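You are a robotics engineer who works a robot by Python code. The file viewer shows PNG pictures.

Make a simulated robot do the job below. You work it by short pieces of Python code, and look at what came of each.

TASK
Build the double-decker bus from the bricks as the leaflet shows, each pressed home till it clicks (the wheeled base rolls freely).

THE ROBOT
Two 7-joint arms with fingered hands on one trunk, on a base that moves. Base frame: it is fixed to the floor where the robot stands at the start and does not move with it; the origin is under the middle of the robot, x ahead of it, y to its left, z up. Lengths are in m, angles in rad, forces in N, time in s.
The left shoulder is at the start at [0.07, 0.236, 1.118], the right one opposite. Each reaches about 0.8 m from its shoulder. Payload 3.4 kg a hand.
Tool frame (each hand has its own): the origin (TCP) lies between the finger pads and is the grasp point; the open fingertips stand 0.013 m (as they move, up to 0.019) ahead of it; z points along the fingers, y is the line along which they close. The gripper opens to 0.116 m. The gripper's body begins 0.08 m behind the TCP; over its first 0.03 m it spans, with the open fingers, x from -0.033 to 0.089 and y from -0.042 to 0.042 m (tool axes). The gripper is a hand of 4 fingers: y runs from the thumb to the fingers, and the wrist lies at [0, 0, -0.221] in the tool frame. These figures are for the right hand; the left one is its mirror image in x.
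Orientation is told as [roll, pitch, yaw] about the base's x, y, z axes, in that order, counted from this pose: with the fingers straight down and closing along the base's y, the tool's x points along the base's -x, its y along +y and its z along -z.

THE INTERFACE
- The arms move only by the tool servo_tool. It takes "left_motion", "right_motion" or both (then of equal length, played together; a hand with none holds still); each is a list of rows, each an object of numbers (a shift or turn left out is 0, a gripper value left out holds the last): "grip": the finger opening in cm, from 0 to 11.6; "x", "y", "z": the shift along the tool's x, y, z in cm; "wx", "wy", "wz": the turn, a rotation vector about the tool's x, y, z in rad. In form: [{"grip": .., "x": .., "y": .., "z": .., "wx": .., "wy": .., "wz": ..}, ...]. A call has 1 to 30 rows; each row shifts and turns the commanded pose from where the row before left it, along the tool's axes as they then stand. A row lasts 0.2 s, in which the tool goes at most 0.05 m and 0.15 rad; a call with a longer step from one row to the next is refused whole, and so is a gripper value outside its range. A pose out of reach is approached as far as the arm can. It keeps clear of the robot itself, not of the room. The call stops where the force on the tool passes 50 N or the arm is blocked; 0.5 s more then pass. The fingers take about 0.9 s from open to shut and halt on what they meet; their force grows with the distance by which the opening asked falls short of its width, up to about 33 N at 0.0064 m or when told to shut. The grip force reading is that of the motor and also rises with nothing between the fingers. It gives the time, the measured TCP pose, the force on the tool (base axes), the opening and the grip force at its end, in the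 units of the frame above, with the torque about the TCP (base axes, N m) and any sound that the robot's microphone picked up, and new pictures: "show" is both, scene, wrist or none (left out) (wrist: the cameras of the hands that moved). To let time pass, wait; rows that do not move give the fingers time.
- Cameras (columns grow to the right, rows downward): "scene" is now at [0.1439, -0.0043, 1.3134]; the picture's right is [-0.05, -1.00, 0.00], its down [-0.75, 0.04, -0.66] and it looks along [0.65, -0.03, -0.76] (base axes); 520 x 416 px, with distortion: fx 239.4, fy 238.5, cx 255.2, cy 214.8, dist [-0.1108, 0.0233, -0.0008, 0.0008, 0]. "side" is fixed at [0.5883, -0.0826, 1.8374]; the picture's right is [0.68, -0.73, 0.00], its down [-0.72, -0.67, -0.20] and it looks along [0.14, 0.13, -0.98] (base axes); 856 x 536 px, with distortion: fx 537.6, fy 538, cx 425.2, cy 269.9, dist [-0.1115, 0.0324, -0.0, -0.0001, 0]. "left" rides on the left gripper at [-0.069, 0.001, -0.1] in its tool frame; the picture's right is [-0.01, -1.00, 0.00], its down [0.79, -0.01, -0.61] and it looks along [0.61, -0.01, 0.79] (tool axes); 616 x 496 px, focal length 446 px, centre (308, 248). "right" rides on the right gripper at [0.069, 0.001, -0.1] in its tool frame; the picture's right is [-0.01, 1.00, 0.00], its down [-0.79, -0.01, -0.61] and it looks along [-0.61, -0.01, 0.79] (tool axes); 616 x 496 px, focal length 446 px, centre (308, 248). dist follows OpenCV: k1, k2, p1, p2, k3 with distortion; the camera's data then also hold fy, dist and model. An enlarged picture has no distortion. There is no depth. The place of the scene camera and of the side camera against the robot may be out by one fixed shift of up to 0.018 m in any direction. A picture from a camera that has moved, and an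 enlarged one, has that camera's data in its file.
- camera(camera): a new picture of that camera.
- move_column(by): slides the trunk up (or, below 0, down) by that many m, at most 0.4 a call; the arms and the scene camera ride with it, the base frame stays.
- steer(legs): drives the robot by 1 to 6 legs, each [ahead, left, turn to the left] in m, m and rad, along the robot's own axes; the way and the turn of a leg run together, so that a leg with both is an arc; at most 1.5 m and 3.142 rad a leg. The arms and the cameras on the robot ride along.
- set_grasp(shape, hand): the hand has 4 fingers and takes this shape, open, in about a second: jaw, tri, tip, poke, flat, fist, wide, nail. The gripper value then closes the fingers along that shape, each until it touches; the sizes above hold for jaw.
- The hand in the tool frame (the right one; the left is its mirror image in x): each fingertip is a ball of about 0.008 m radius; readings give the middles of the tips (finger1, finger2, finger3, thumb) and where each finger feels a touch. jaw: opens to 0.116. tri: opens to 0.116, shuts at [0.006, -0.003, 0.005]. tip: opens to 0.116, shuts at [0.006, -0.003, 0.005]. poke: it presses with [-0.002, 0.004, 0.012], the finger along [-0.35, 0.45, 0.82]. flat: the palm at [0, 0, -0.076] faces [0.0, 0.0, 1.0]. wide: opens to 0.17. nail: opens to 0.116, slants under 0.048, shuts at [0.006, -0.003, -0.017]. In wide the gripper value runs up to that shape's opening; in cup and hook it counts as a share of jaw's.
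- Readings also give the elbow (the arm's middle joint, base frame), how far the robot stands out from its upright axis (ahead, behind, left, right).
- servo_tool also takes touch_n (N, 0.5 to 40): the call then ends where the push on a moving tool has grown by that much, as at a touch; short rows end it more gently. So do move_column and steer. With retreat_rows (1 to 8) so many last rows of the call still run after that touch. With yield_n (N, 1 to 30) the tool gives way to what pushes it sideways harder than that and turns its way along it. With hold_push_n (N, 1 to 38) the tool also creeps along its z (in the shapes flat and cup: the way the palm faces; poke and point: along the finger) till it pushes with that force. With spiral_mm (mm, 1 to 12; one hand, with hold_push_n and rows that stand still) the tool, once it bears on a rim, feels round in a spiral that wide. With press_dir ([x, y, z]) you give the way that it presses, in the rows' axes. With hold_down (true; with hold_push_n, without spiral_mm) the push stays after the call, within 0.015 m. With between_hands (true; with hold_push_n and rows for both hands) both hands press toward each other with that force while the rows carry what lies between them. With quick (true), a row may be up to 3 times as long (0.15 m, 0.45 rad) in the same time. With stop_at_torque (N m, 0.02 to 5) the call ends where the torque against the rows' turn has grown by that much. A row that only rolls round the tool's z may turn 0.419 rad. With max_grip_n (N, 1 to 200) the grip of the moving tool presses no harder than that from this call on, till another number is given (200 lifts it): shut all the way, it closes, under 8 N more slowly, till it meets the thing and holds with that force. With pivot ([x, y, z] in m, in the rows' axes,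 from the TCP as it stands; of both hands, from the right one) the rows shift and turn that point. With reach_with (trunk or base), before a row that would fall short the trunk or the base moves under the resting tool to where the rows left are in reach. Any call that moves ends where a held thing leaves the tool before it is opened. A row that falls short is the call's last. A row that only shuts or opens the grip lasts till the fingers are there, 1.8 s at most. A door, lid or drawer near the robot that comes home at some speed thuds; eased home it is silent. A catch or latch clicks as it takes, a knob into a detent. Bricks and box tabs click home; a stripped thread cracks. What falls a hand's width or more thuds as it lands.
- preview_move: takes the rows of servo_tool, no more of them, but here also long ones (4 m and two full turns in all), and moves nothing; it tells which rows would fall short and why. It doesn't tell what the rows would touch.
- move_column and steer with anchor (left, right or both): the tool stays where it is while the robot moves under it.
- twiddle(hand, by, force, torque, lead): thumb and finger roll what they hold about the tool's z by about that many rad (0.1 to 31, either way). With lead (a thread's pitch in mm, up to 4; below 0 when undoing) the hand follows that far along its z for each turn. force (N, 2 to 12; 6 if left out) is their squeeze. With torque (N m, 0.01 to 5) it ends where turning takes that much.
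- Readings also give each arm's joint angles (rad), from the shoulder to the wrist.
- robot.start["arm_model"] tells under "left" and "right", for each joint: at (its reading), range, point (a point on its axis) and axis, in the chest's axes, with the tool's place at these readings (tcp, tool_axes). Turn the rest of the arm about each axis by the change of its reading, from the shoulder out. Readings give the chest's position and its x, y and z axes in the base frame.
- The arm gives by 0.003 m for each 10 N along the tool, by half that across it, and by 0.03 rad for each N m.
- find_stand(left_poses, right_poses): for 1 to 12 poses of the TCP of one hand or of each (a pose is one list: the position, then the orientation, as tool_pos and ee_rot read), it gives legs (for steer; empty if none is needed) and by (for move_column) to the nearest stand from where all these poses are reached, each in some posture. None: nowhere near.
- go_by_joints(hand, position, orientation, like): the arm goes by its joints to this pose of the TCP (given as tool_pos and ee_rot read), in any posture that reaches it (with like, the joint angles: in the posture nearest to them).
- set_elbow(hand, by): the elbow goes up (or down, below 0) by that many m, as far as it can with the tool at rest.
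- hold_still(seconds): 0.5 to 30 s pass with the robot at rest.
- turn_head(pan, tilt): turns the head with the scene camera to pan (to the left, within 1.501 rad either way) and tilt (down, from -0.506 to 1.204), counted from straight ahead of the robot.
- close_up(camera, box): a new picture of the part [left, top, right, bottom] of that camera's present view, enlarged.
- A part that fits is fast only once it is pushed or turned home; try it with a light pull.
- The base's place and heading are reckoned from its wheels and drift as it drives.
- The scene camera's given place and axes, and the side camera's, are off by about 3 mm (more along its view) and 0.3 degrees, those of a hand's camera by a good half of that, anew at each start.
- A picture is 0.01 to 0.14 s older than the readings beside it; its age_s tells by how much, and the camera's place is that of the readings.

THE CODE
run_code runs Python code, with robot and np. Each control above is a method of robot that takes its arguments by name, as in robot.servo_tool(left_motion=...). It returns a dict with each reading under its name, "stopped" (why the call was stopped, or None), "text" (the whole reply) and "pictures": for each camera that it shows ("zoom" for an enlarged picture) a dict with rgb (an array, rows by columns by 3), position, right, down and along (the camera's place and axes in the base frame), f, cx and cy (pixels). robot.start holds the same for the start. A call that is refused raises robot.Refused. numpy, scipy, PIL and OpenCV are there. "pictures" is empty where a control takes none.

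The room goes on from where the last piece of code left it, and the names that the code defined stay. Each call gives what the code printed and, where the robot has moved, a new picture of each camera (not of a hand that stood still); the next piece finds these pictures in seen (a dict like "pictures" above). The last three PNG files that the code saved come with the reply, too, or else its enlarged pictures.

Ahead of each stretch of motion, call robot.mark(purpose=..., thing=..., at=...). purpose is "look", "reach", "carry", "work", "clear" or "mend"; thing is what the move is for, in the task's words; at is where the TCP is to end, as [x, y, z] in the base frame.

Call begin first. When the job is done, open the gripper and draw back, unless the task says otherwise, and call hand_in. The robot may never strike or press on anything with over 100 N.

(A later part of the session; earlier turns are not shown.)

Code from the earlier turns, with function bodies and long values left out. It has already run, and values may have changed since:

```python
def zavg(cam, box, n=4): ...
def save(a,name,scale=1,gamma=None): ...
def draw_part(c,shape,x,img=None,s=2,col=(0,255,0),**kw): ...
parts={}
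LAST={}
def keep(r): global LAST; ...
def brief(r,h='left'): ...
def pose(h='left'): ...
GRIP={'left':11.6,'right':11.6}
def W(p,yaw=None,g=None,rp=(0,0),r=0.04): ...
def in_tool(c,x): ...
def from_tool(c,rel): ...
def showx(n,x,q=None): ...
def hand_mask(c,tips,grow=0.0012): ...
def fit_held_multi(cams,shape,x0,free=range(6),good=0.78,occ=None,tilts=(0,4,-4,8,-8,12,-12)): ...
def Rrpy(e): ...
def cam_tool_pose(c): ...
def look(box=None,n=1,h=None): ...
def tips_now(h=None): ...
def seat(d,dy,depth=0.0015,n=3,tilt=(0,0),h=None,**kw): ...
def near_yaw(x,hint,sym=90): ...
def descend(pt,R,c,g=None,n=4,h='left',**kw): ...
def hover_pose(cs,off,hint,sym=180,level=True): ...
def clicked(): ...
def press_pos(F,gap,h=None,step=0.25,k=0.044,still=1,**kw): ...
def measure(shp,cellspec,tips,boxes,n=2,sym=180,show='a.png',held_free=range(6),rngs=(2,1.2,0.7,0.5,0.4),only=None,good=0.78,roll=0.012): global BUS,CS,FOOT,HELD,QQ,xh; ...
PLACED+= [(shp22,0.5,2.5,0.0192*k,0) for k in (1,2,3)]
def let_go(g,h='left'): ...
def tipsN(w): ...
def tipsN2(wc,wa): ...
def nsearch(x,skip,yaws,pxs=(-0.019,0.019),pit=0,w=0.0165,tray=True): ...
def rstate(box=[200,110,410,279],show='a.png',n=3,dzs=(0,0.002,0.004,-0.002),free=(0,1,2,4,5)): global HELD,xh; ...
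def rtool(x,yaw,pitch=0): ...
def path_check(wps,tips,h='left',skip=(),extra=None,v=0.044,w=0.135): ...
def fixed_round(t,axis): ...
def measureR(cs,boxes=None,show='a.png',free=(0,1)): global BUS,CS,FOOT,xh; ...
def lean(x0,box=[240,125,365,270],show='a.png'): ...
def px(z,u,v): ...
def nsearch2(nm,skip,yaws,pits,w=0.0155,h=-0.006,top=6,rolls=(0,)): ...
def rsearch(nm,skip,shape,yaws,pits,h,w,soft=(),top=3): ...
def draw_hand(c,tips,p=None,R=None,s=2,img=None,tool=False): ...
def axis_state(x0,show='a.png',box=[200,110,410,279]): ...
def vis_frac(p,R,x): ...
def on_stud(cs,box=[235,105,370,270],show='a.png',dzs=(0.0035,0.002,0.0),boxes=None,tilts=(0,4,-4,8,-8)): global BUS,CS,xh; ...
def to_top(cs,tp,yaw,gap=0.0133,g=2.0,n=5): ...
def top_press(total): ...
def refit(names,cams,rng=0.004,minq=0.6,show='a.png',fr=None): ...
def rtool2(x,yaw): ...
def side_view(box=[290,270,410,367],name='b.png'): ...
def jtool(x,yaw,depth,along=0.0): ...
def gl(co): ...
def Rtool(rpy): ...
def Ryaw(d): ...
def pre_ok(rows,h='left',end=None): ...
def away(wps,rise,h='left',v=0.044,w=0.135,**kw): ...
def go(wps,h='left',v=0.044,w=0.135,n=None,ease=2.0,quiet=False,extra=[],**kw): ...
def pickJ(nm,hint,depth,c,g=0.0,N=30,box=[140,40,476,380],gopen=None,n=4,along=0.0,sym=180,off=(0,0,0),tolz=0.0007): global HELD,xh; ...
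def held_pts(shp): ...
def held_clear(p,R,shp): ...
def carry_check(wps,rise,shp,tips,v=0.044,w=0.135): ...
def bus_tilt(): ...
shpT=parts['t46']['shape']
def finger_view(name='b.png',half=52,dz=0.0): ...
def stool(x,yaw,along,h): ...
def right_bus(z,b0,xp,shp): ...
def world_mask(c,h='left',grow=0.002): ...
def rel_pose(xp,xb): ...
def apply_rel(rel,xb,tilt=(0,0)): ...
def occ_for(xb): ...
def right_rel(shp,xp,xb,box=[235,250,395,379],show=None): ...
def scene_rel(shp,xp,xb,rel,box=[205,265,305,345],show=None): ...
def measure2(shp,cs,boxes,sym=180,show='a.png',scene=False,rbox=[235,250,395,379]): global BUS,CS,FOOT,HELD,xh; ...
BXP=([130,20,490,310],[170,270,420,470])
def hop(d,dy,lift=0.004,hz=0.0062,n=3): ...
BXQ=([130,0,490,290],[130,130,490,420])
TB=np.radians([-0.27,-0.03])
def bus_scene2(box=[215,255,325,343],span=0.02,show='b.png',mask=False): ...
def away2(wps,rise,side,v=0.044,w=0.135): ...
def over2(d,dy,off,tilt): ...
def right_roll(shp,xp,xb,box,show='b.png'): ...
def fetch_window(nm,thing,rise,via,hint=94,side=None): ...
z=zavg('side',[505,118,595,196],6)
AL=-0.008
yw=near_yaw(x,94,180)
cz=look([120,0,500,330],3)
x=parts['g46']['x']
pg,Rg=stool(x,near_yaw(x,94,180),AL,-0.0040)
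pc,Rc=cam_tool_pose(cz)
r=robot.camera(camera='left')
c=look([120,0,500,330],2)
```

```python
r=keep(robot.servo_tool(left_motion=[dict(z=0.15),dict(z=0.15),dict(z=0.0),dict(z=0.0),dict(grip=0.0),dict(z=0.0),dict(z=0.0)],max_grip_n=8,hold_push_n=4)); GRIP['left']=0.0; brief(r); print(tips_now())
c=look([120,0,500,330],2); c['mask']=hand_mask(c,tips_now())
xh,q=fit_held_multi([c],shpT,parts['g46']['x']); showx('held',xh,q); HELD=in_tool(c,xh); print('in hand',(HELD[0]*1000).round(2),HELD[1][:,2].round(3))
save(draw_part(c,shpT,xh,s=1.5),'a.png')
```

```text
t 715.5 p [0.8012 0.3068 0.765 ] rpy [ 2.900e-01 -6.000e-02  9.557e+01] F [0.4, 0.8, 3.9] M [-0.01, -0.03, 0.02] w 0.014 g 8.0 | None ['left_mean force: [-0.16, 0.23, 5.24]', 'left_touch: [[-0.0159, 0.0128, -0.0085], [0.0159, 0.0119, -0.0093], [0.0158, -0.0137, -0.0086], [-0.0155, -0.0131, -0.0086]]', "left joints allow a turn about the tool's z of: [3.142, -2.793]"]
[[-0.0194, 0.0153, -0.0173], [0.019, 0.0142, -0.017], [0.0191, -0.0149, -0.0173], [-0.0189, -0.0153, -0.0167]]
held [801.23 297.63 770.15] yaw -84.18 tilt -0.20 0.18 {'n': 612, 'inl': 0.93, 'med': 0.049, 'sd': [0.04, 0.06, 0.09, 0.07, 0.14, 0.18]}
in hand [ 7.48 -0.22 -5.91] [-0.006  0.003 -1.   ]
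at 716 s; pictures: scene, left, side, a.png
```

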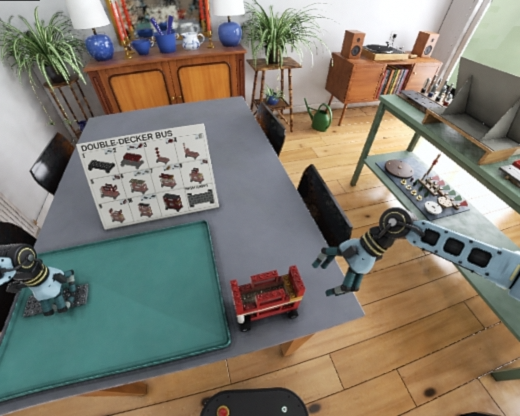

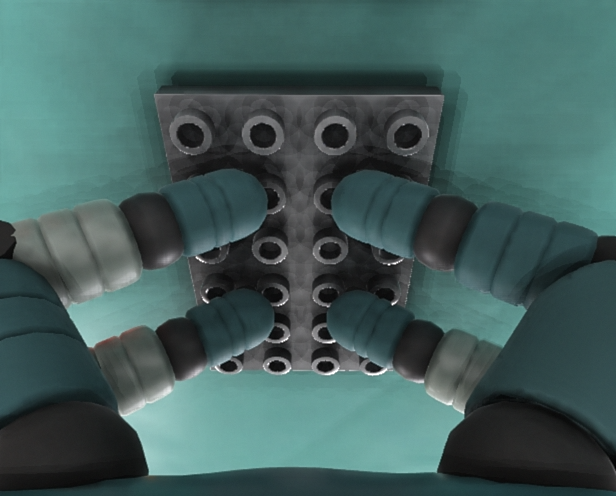

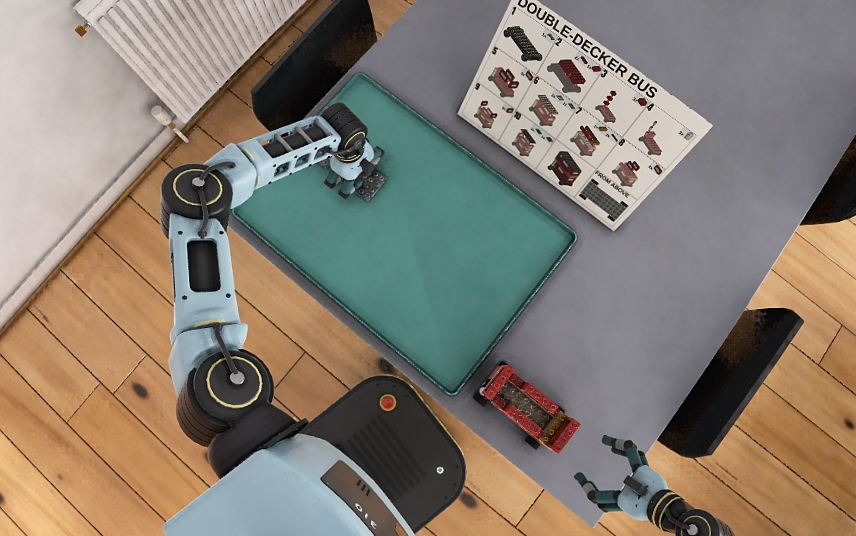

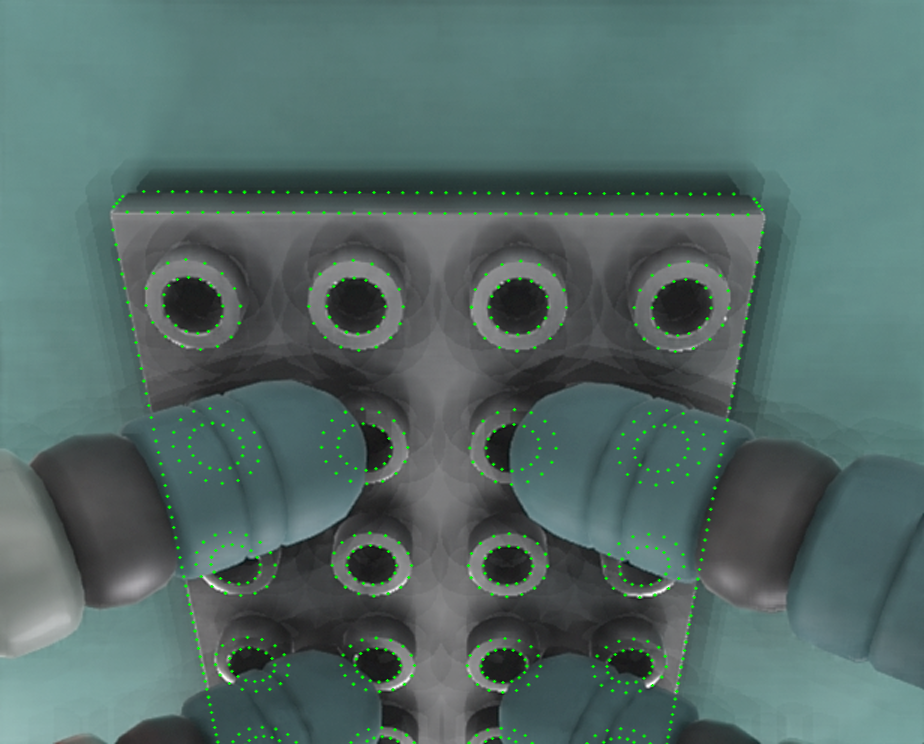

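```python
parts.pop('g46'); csR=(6.5,1.5,0.128,0); H0=(HELD[0].copy(),HELD[1].copy())
pt,e=hover_pose(csR,(0,0,0.016),94); print(pt,e)
robot.mark(purpose='carry',thing='grey 4x6 roof plate',at=list(map(float,pt)))
away([W([0.745,0.12,0.800],yaw=94.5)],0.014,v=0.03)
c=look([120,0,500,330],2); c['mask']=hand_mask(c,tips_now())
xh,q=fit_held_multi([c],shpT,from_tool(c,HELD)); showx('held',xh,q); HELD=in_tool(c,xh); print('in hand',(HELD[0]*1000).round(2),HELD[1][:,2].round(3))
pt,e=hover_pose(csR,(0,0,0.016),94); print(pt,e)
wps=[W([0.69,-0.075,0.946],yaw=e[2],rp=(e[0],e[1]),r=0.05),W(pt+[0,0.02,0.006],yaw=e[2],rp=(e[0],e[1]),r=0.02),W(pt,yaw=e[2],rp=(e[0],e[1]))]
carry_check(wps,0.0,shpT,tips_now(),v=0.036)
```

```text
[ 0.6762008  -0.28161292  0.92934676] [ 0.189891   -0.36950284 93.09879289]
t 719.3 p [0.746  0.1201 0.7999] rpy [-0.23  0.11 94.48] F [0.3, -0.8, 0.0] M [-0.01, 0.05, 0.02] w 0.0139 g 8.3 | None ['left_touch: [[-0.0155, 0.0125, -0.0088], [0.0158, 0.0124, -0.0091], [0.0158, -0.0134, -0.0089], [-0.0163, -0.0125, -0.0098]]', "left joints allow a turn about the tool's z of: [3.84, -2.094]"]
   err mm [ 1.   0.1 -0.1] rows 13
held [744.19 110.99 804.66] yaw -85.08 tilt -0.31 -0.48 {'n': 610, 'inl': 0.91, 'med': 0.058, 'sd': [0.05, 0.07, 0.1, 0.08, 0.16, 0.22]}
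in hand [ 7.62 -0.26 -5.52] [-0.006  0.004 -1.   ]
[ 0.67615891 -0.28148122  0.92972936] [ 0.24870398 -0.31725436 93.01355475]
rows 15 part [(11.9, 'bus21', 14), (16.5, 'bus18', 13), (20.6, 'bus20', 11), (142.7, 'bus16', 4)] hand [(21.9, 'bus18', 14), (30.5, 'bus20', 11), (221.3, 'bus16', 2), (223.6, 'g44', 0)]
at 719 s; pictures: scene, left, side, 2195_zoom.png, 2196_zoom.png
```

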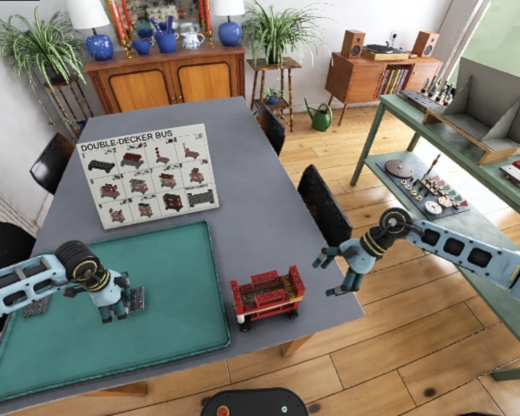

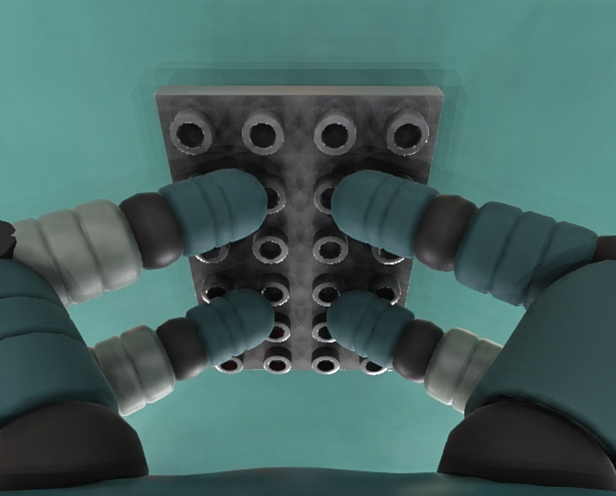

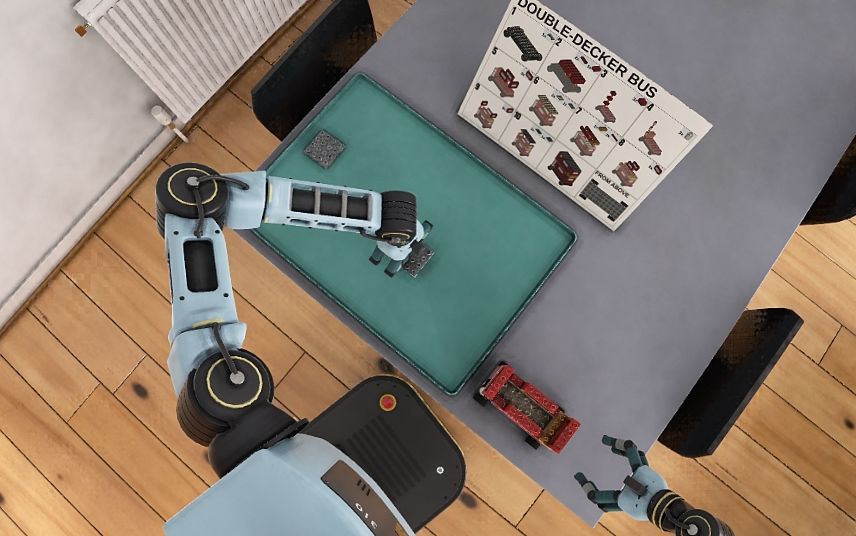

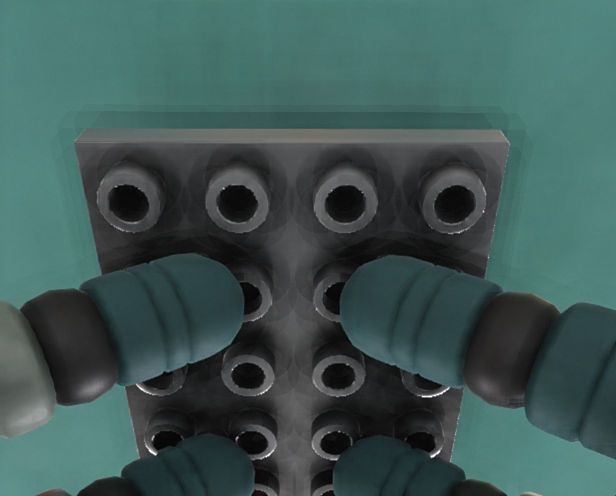

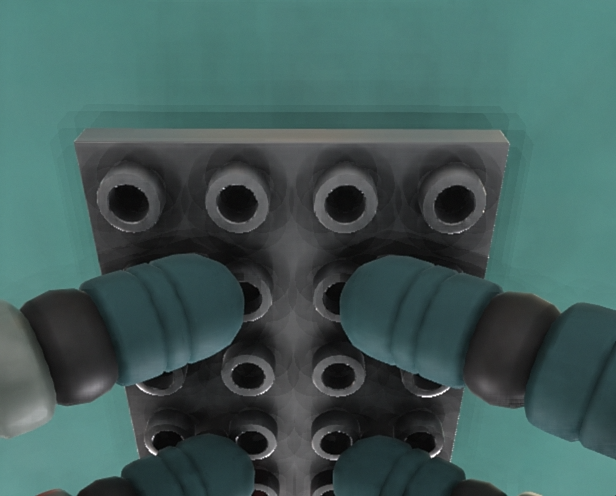

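```python
go(wps,v=0.036)
print(BXP,BXQ)
d,dy=measure(shpT,csR,tips_now(),[[120,0,500,306]])
z=zavg('right',[200,300,420,477],3); save(z['rgb'],'b.png')
```

```text
t 722.2 p [ 0.6812 -0.187   0.9396] rpy [ 0.46 -0.69 93.28] F [-0.4, 0.1, -0.8] M [-0.05, -0.02, 0.01] w 0.0105 g 7.9 | stopped in row 13 (left hand): the held thing left the tool; the commanded pose is now the measured one ['left_touch: [-, [0.0159, 0.0116, -0.0096], [0.0162, -0.0127, -0.0088], -]', "left joints allow a turn about the tool's z of: [4.712, -1.396]", 'stopped in row 13 (left hand): the held thing left the tool; the commanded pose is now the measured one']
   err mm [ 5.04 94.48  9.87] rows 15
Traceback (most recent call last):
  File "code361", line 1, in <module>
    go(wps,v=0.036)
    ~~^^^^^^^^^^^^^
  File "code248", line 27, in go
    if np.linalg.norm(err)>0.012 and not kw: raise RuntimeError('fell short')
                                             ^^^^^^^^^^^^^^^^^^^^^^^^^^^^^^^^
RuntimeError: fell short
at 722 s; pictures: scene, left, side
```

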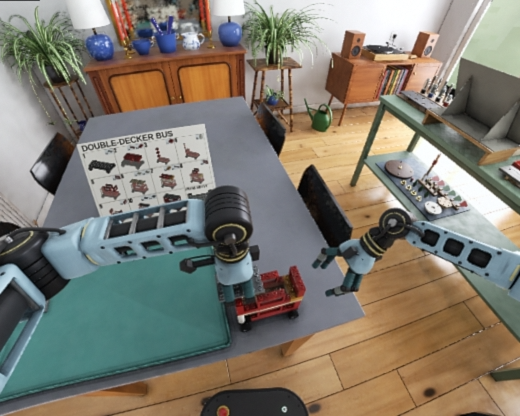

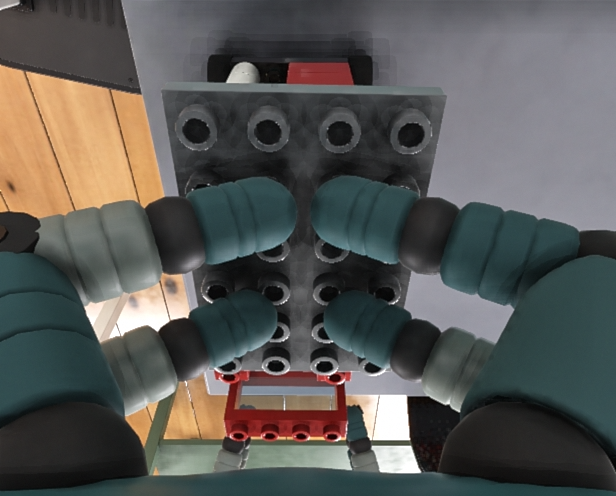

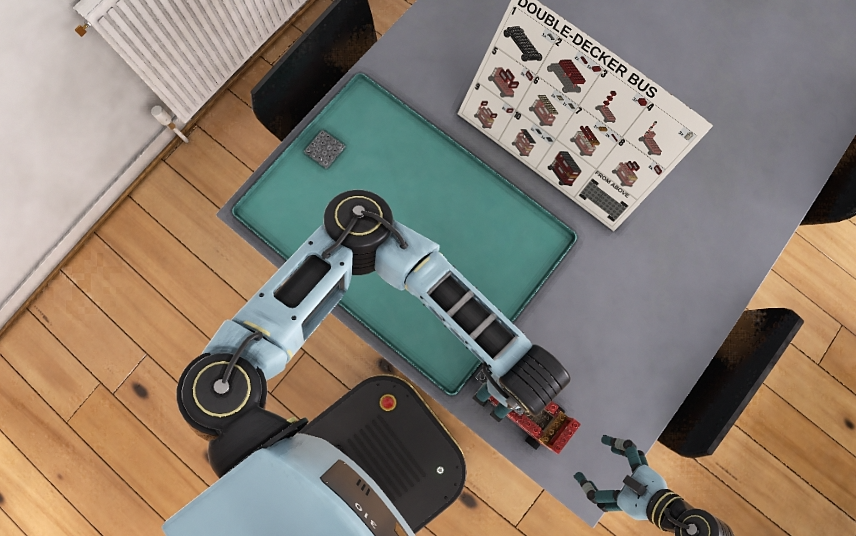

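```python
print(tips_now()); print(LAST['text'][:1200])
c=look([120,0,520,400],3); c['mask']=hand_mask(c,tips_now())
xh,q=fit_held_multi([c],shpT,from_tool(c,HELD)); showx('held',xh,q); Hn=in_tool(c,xh); print('in hand',(Hn[0]*1000).round(2),Hn[1][:,2].round(3))
save(draw_part(c,shpT,xh,s=1.8),'a.png')
z=zavg('scene',[205,240,320,332],4); save(z['rgb'],'b.png')
z=zavg('right',[200,300,420,477],3); save(z['rgb'],'c.png')
```

```text
[[-0.0197, 0.0081, -0.0203], [0.0188, 0.0139, -0.0176], [0.0186, -0.0154, -0.0181], [-0.0198, -0.0098, -0.0196]]
time: 722.2
left_tool_pos: [0.6812, -0.187, 0.9396]
left_ee_rot: [0.008, -0.012, 1.628]
left_ft_force: [-0.4, 0.1, -0.8]
left_moment: [-0.05, -0.02, 0.01]
left_gripper_width: 0.0105
left_grasp_force: 7.9
left_shape: nail
left_fingertips: [[-0.0197, 0.0081, -0.0203], [0.0188, 0.0139, -0.0176], [0.0186, -0.0154, -0.0181], [-0.0198, -0.0098, -0.0196]]
left_touch: [-, [0.0159, 0.0116, -0.0096], [0.0162, -0.0127, -0.0088], -]
left_joint angles: [1.196, 0.419, -1.396, 1.946, -1.878, 1.723, 1.682]
left_elbow: [0.6693, 0.1158, 1.1289]
right_tool_pos: [0.6884, -0.4231, 0.8528]
right_ee_rot: [-0.003, -0.602, 1.639]
right_ft_force: [1.0, 0.0, 0.8]
right_moment: [-0.01, -0.01, -0.01]
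right_gripper_width: 0.0653
right_grasp_force: 0.1
right_shape: jaw
right_fingertips: [[0.0195, 0.0402, 0.0052], [-0.0189, 0.0401, 0.0051], [-0.0188, -0.0397, 0.0055], [0.019, -0.0414, 0.0048]]
right_joint angles: [0.925, 1.112, -1.342, 1.698, -1.271, 1.093, 0.136]
right_elbow: [0.4246, -0.6465, 1.1368]
left joints allow a turn about the tool's z of: [4.712, -1.396]
trunk travel left (down, up): [-0.727, 0.213]
robot x, y, heading: [0.3099, -0.1595, -0.15]
stands out: [0.492, 0.263, 0.381, 0.536]
chest position: [
held [ 681.43 -194.86  944.79] yaw -87.56 tilt -0.33 0.73 {'n': 668, 'inl': 0.91, 'med': 0.066, 'sd': [0.03, 0.06, 0.1, 0.06, 0.09, 0.17]}
in hand [ 7.61 -0.55 -5.08] [-0.026 -0.004 -1.   ]
at 727 s; pictures: a.png, b.png, c.png
```

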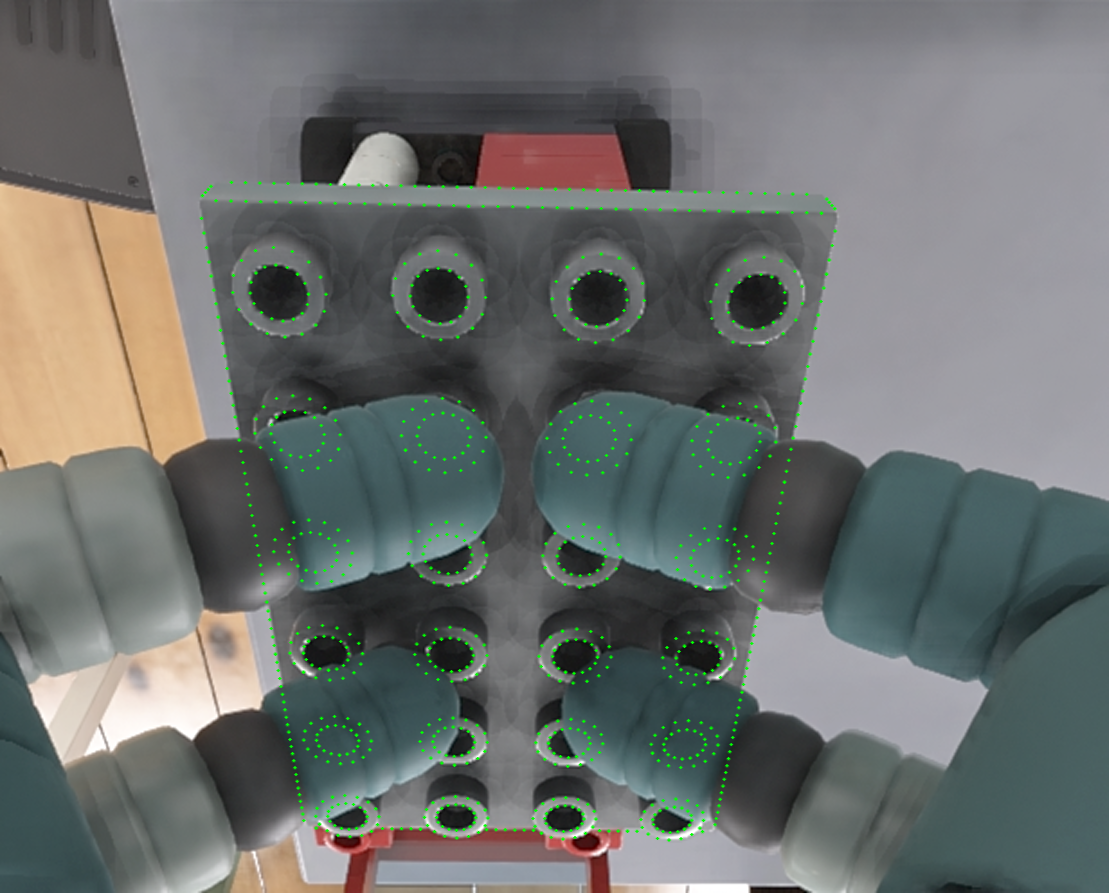

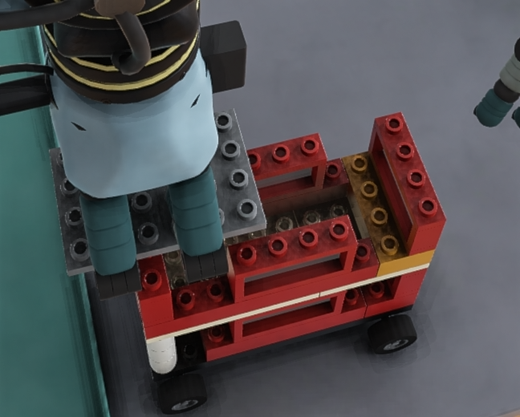

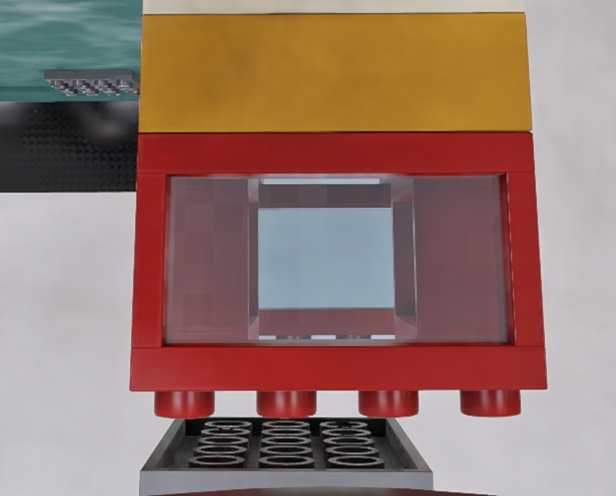

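```python
HELD=Hn
pt,e=hover_pose(csR,(0,0,0.0085),94); print(pt,e)
robot.mark(purpose='carry',thing='grey 4x6 roof plate',at=list(map(float,pt)))
p0=pose('left')[0]
try: go([W(pt+[0,0.012,0.003],yaw=e[2],rp=(e[0],e[1]),r=0.012),W(pt,yaw=e[2],rp=(e[0],e[1]))],n=7,ease=3.0)
except Exception as ex: print(ex)
print(tips_now())
```

```text
[ 0.6757585  -0.28143094  0.92281904] [-0.22382401 -1.48276706 94.14524783]
t 729.7 p [ 0.6756 -0.2799  0.9209] rpy [-0.17 -1.66 93.85] F [-0.4, 0.4, 0.0] M [0.0, -0.01, -0.02] w 0.0105 g 8.0 | None ['left_touch: [-, [0.0154, 0.0119, -0.0089], [0.0155, -0.0131, -0.009], -]', "left joints allow a turn about the tool's z of: [4.712, -1.396]"]
   err mm [-0.16  1.53 -1.92] rows 7
[[-0.0197, 0.0081, -0.0203], [0.0188, 0.0139, -0.0176], [0.0186, -0.0154, -0.0181], [-0.0198, -0.0098, -0.0196]]
at 730 s; pictures: scene, left, side
```

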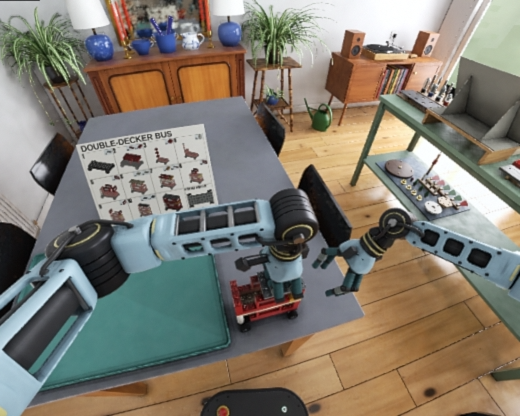

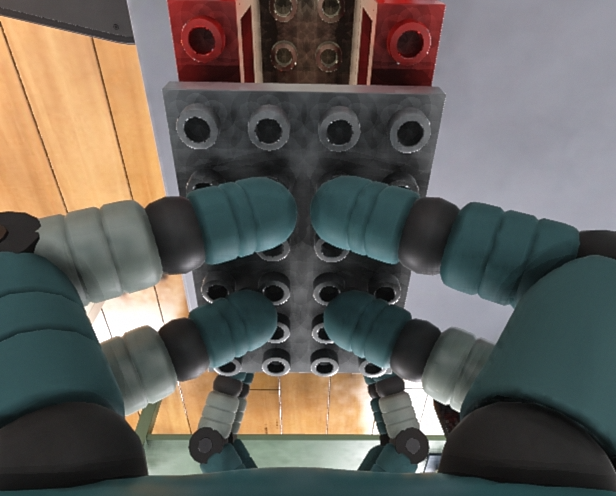

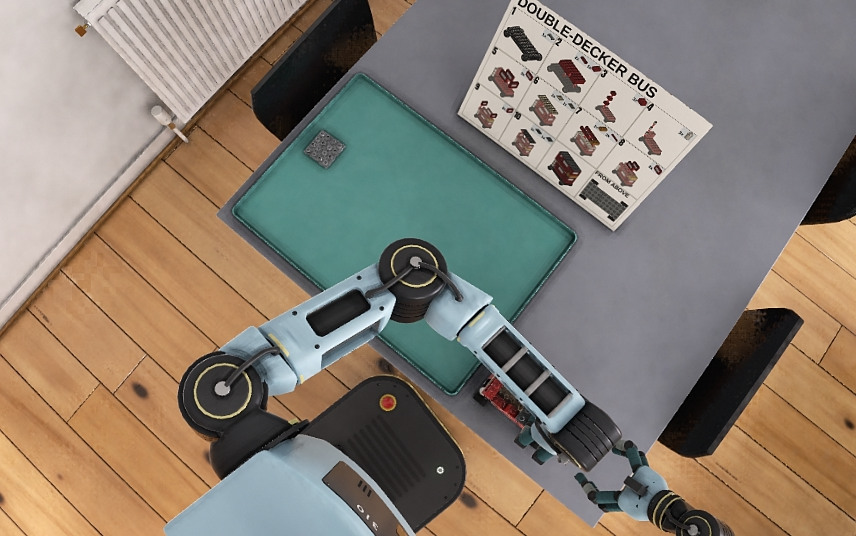

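```python
d,dy=measure(shpT,csR,tips_now(),[[120,0,500,306]])
print('tilt',np.degrees(xh[4:6]-TB).round(2))
z=zavg('right',[215,370,400,496],3); save(z['rgb'],'b.png')
```

```text
held [ 676.49 -288.69  926.33] yaw -86.91 tilt -0.89 0.10 {'n': 492, 'inl': 0.95, 'med': 0.058, 'sd': [0.05, 0.07, 0.11, 0.09, 0.18, 0.25]}
bus  [ 675.1  -256.78  789.91] yaw -86.59 tilt 0.00 0.00 {'n': 224, 'inl': 0.8, 'med': 0.079, 'sd': [0.07, 0.07, 0.23, 0.14]}
FOOT off along/across/up [ 0.03 -0.52  8.41] yaw -0.32 in hand [ 7.65 -0.59 -5.03]
tilt [-0.62  0.13]
at 734 s; pictures: a.png, b.png
```

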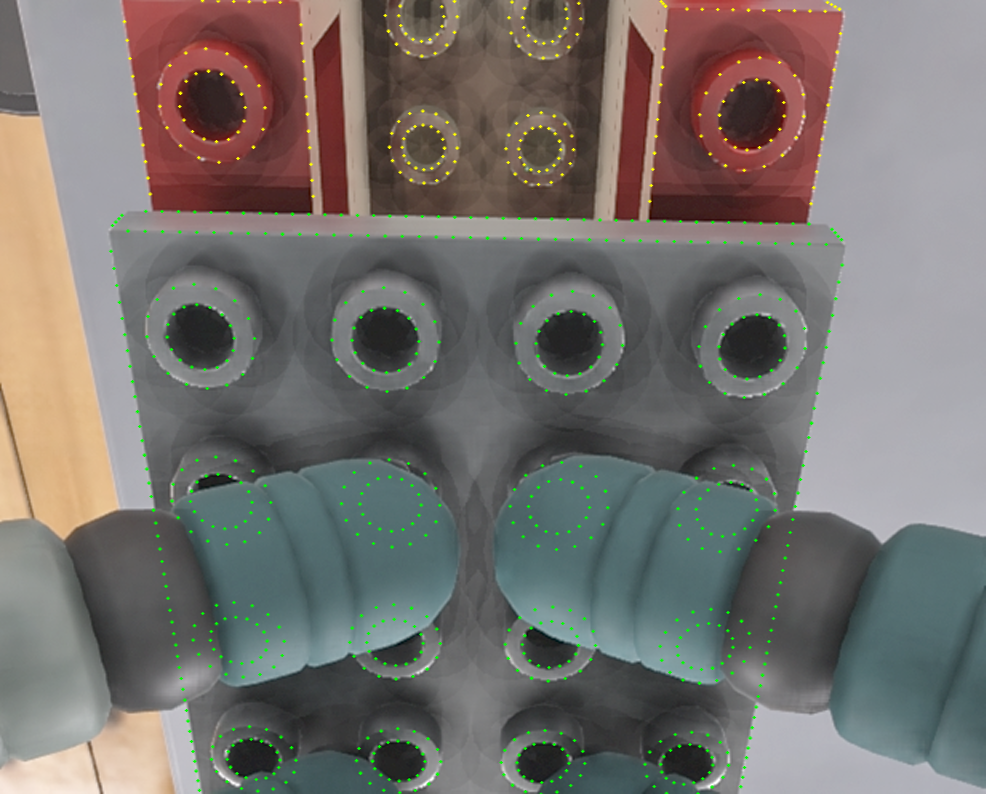

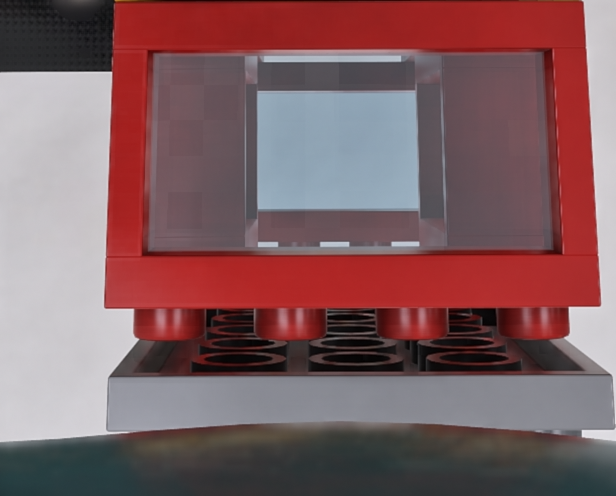

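```python
BXT=[[120,0,500,306]]
over2(d,dy,(0,0,0.0055),(0.6,-0.1))
d,dy=measure(shpT,csR,tips_now(),BXT); print('tilt',np.degrees(xh[4:6]-TB).round(2))
if np.abs(d[:2]).max()<0.0009 and abs(dy)<0.7:
    robot.mark(purpose='work',thing='press the grey 4x6 roof plate home',at=list(map(float,pose('left')[0]-[0,0,d[2]])))
    seat(d,dy,depth=0.0015); print(clicked(),tips_now())
    d,dy=measure(shpT,csR,tips_now(),BXT); print('tilt',np.degrees(xh[4:6]-TB).round(2))
z=zavg('right',[215,370,400,496],3); save(z['rgb'],'b.png')
```

```text
t 737.0 p [ 0.675  -0.2802  0.9195] rpy [-0.17 -2.18 94.31] F [-0.8, -0.2, 0.0] M [0.01, 0.01, -0.01] w 0.0105 g 8.3 | None ['left_touch: [-, [0.016, 0.0128, -0.0082], [0.0159, -0.0131, -0.0088], -]', "left joints allow a turn about the tool's z of: [4.712, -1.396]"]
held [ 675.75 -288.5   923.96] yaw -86.34 tilt -0.31 0.19 {'n': 492, 'inl': 0.94, 'med': 0.055, 'sd': [0.05, 0.07, 0.11, 0.09, 0.18, 0.25]}
bus  [ 674.35 -256.91  790.7 ] yaw -86.58 tilt 0.00 0.00 {'n': 259, 'inl': 0.82, 'med': 0.082, 'sd': [0.06, 0.05, 0.22, 0.12]}
FOOT off along/across/up [-0.34 -0.51  5.26] yaw 0.25 in hand [ 7.66 -0.58 -5.02]
tilt [-0.04  0.22]
t 738.4 p [ 0.6742 -0.2795  0.9175] rpy [-0.23 -1.95 94.31] F [-0.2, 0.4, 4.3] M [-0.1, -0.02, 0.03] w 0.0106 g 7.9 | None ['left_touch: [-, [0.0161, 0.0125, -0.0089], [0.0162, -0.013, -0.0095], -]', "left joints allow a turn about the tool's z of: [4.712, -1.396]"]
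False [[-0.0197, 0.0081, -0.0203], [0.0188, 0.0139, -0.0176], [0.0186, -0.0154, -0.0181], [-0.0198, -0.0098, -0.0196]]
held [ 675.42 -288.95  923.24] yaw -86.42 tilt -0.21 -0.05 {'n': 487, 'inl': 0.94, 'med': 0.057, 'sd': [0.05, 0.07, 0.11, 0.09, 0.18, 0.25]}
bus  [ 673.52 -256.94  791.29] yaw -86.57 tilt 0.00 0.00 {'n': 244, 'inl': 0.83, 'med': 0.085, 'sd': [0.07, 0.06, 0.27, 0.12]}
FOOT off along/across/up [ 0.09 -0.01  3.95] yaw 0.15 in hand [ 7.65 -0.65 -5.4 ]
tilt [ 0.06 -0.02]
at 741 s; pictures: scene, left, side, a.png, b.png
```

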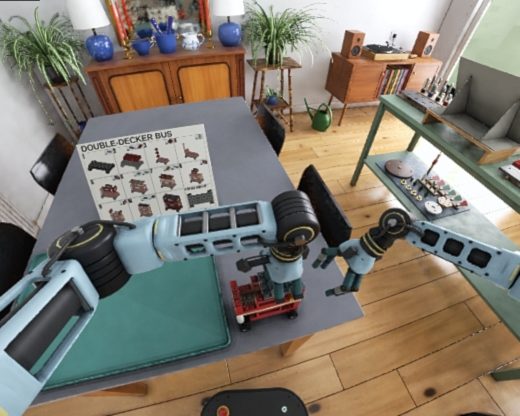

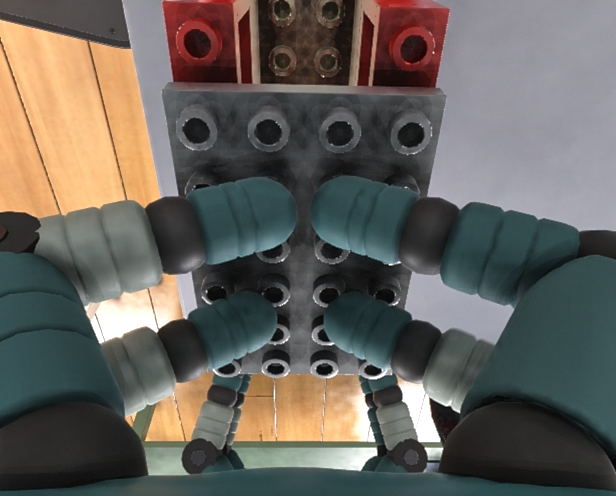

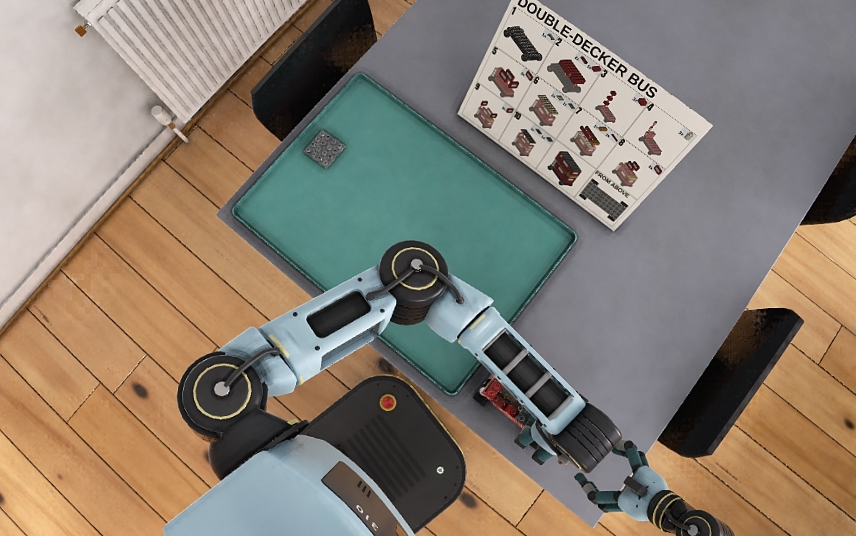

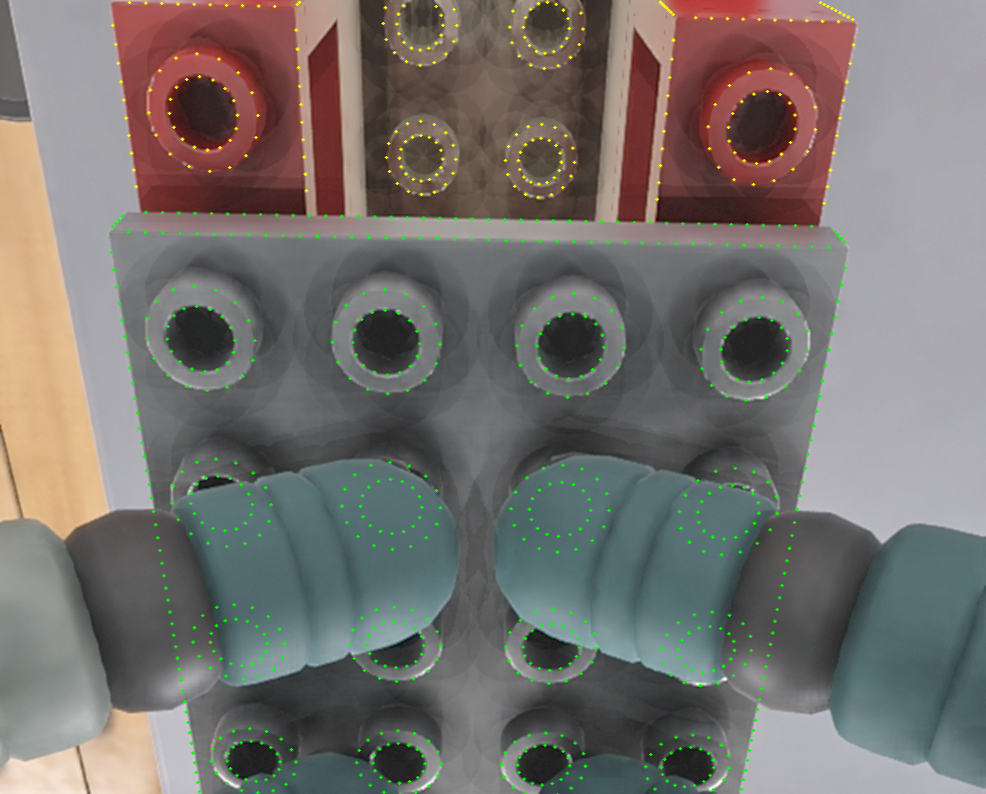

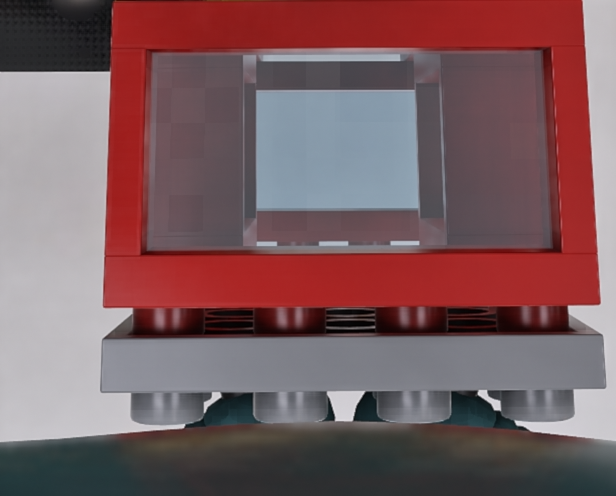

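```python
ck=press_pos(32,0.004); print('click',ck,tips_now())
d,dy=measure(shpT,csR,tips_now(),BXT); print('tilt',np.degrees(xh[4:6]-TB).round(2))
z=zavg('right',[215,370,400,496],3); save(z['rgb'],'b.png')
```

```text
t 744.8 p [ 0.6755 -0.2808  0.911 ] rpy [-0.63 -1.6  94.25] F [0.7, 0.1, 30.2] M [-0.28, -0.08, -0.03] w 0.0135 g 8.1 | None ['left_touch: [[-0.0138, 0.0046, -0.0131], [0.0158, 0.0118, -0.013], [0.0177, -0.0131, -0.0126], [-0.0156, -0.0058, -0.0132]]', "left joints allow a turn about the tool's z of: [4.712, -1.571]", 'heard: click']
click True [[-0.0197, 0.0081, -0.0203], [0.0188, 0.0145, -0.0202], [0.0186, -0.0153, -0.0212], [-0.0188, -0.0097, -0.0206]]
held [ 676.72 -290.73  918.45] yaw -86.43 tilt -0.22 0.05 {'n': 459, 'inl': 0.92, 'med': 0.054, 'sd': [0.05, 0.08, 0.12, 0.1, 0.18, 0.25]}
bus  [ 674.82 -258.75  790.08] yaw -86.48 tilt 0.00 0.00 {'n': 265, 'inl': 0.86, 'med': 0.084, 'sd': [0.07, 0.06, 0.22, 0.11]}
FOOT off along/across/up [ 0.06 -0.07  0.37] yaw 0.05 in hand [ 7.56 -0.6  -8.68]
tilt [0.05 0.08]
at 745 s; pictures: scene, left, side, a.png, b.png
```

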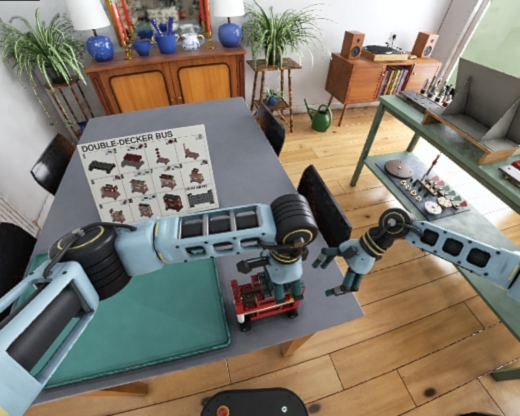

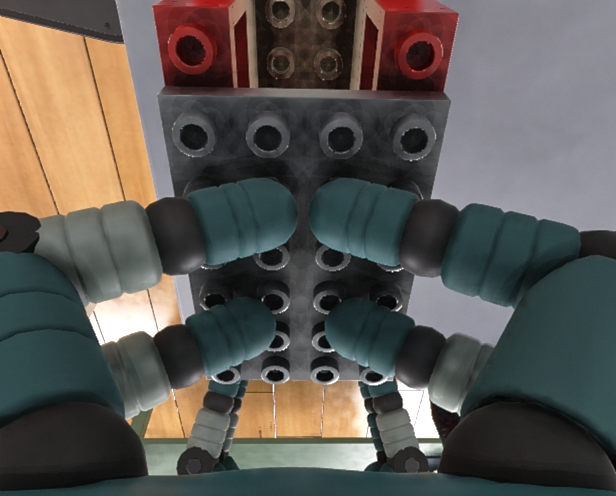

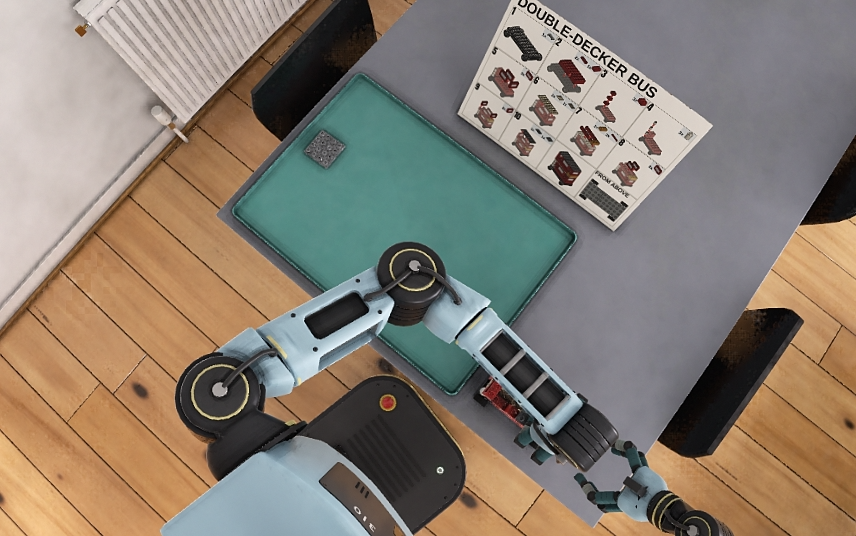

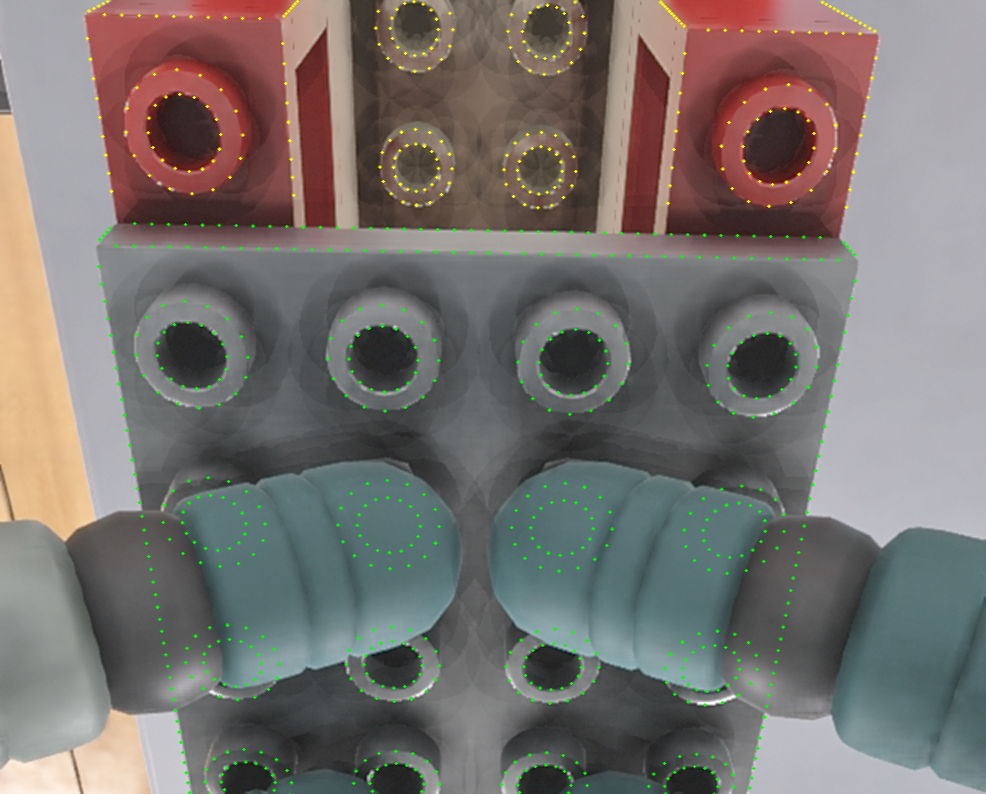

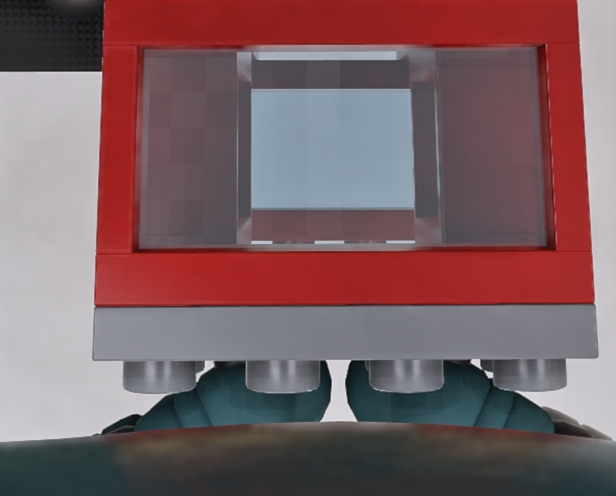

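```python
PLACED.append((shpT,)+csR)
robot.mark(purpose='clear',thing='grey 4x6 roof plate',at=list(map(float,pose('left')[0]+[0,0,0.03])))
let_go(1.9)
```

```text
t 746.6 p [ 0.6771 -0.2803  0.9142] rpy [-0.4  -2.58 94.37] F [-0.3, 0.4, 3.4] M [-0.02, 0.02, 0.01] w 0.0192 g 0.1 | None ['left_mean force: [-0.54, -0.05, 3.29]', 'left_touch: [[-0.0176, 0.0194, -0.0106], [0.0175, 0.0212, -0.0126], [0.0173, -0.0199, -0.011], -]', "left joints allow a turn about the tool's z of: [4.712, -1.396]"]
   rows 4 tips [[-0.0194, 0.0167, -0.018], [0.0193, 0.0168, -0.0183], [0.0194, -0.0152, -0.0179], [-0.0198, -0.018, -0.0167]] touch [[-0.0176, 0.0194, -0.0106], [0.0175, 0.0212, -0.0126], [0.0173, -0.0199, -0.011], None]
at 747 s; pictures: scene, left, side
```

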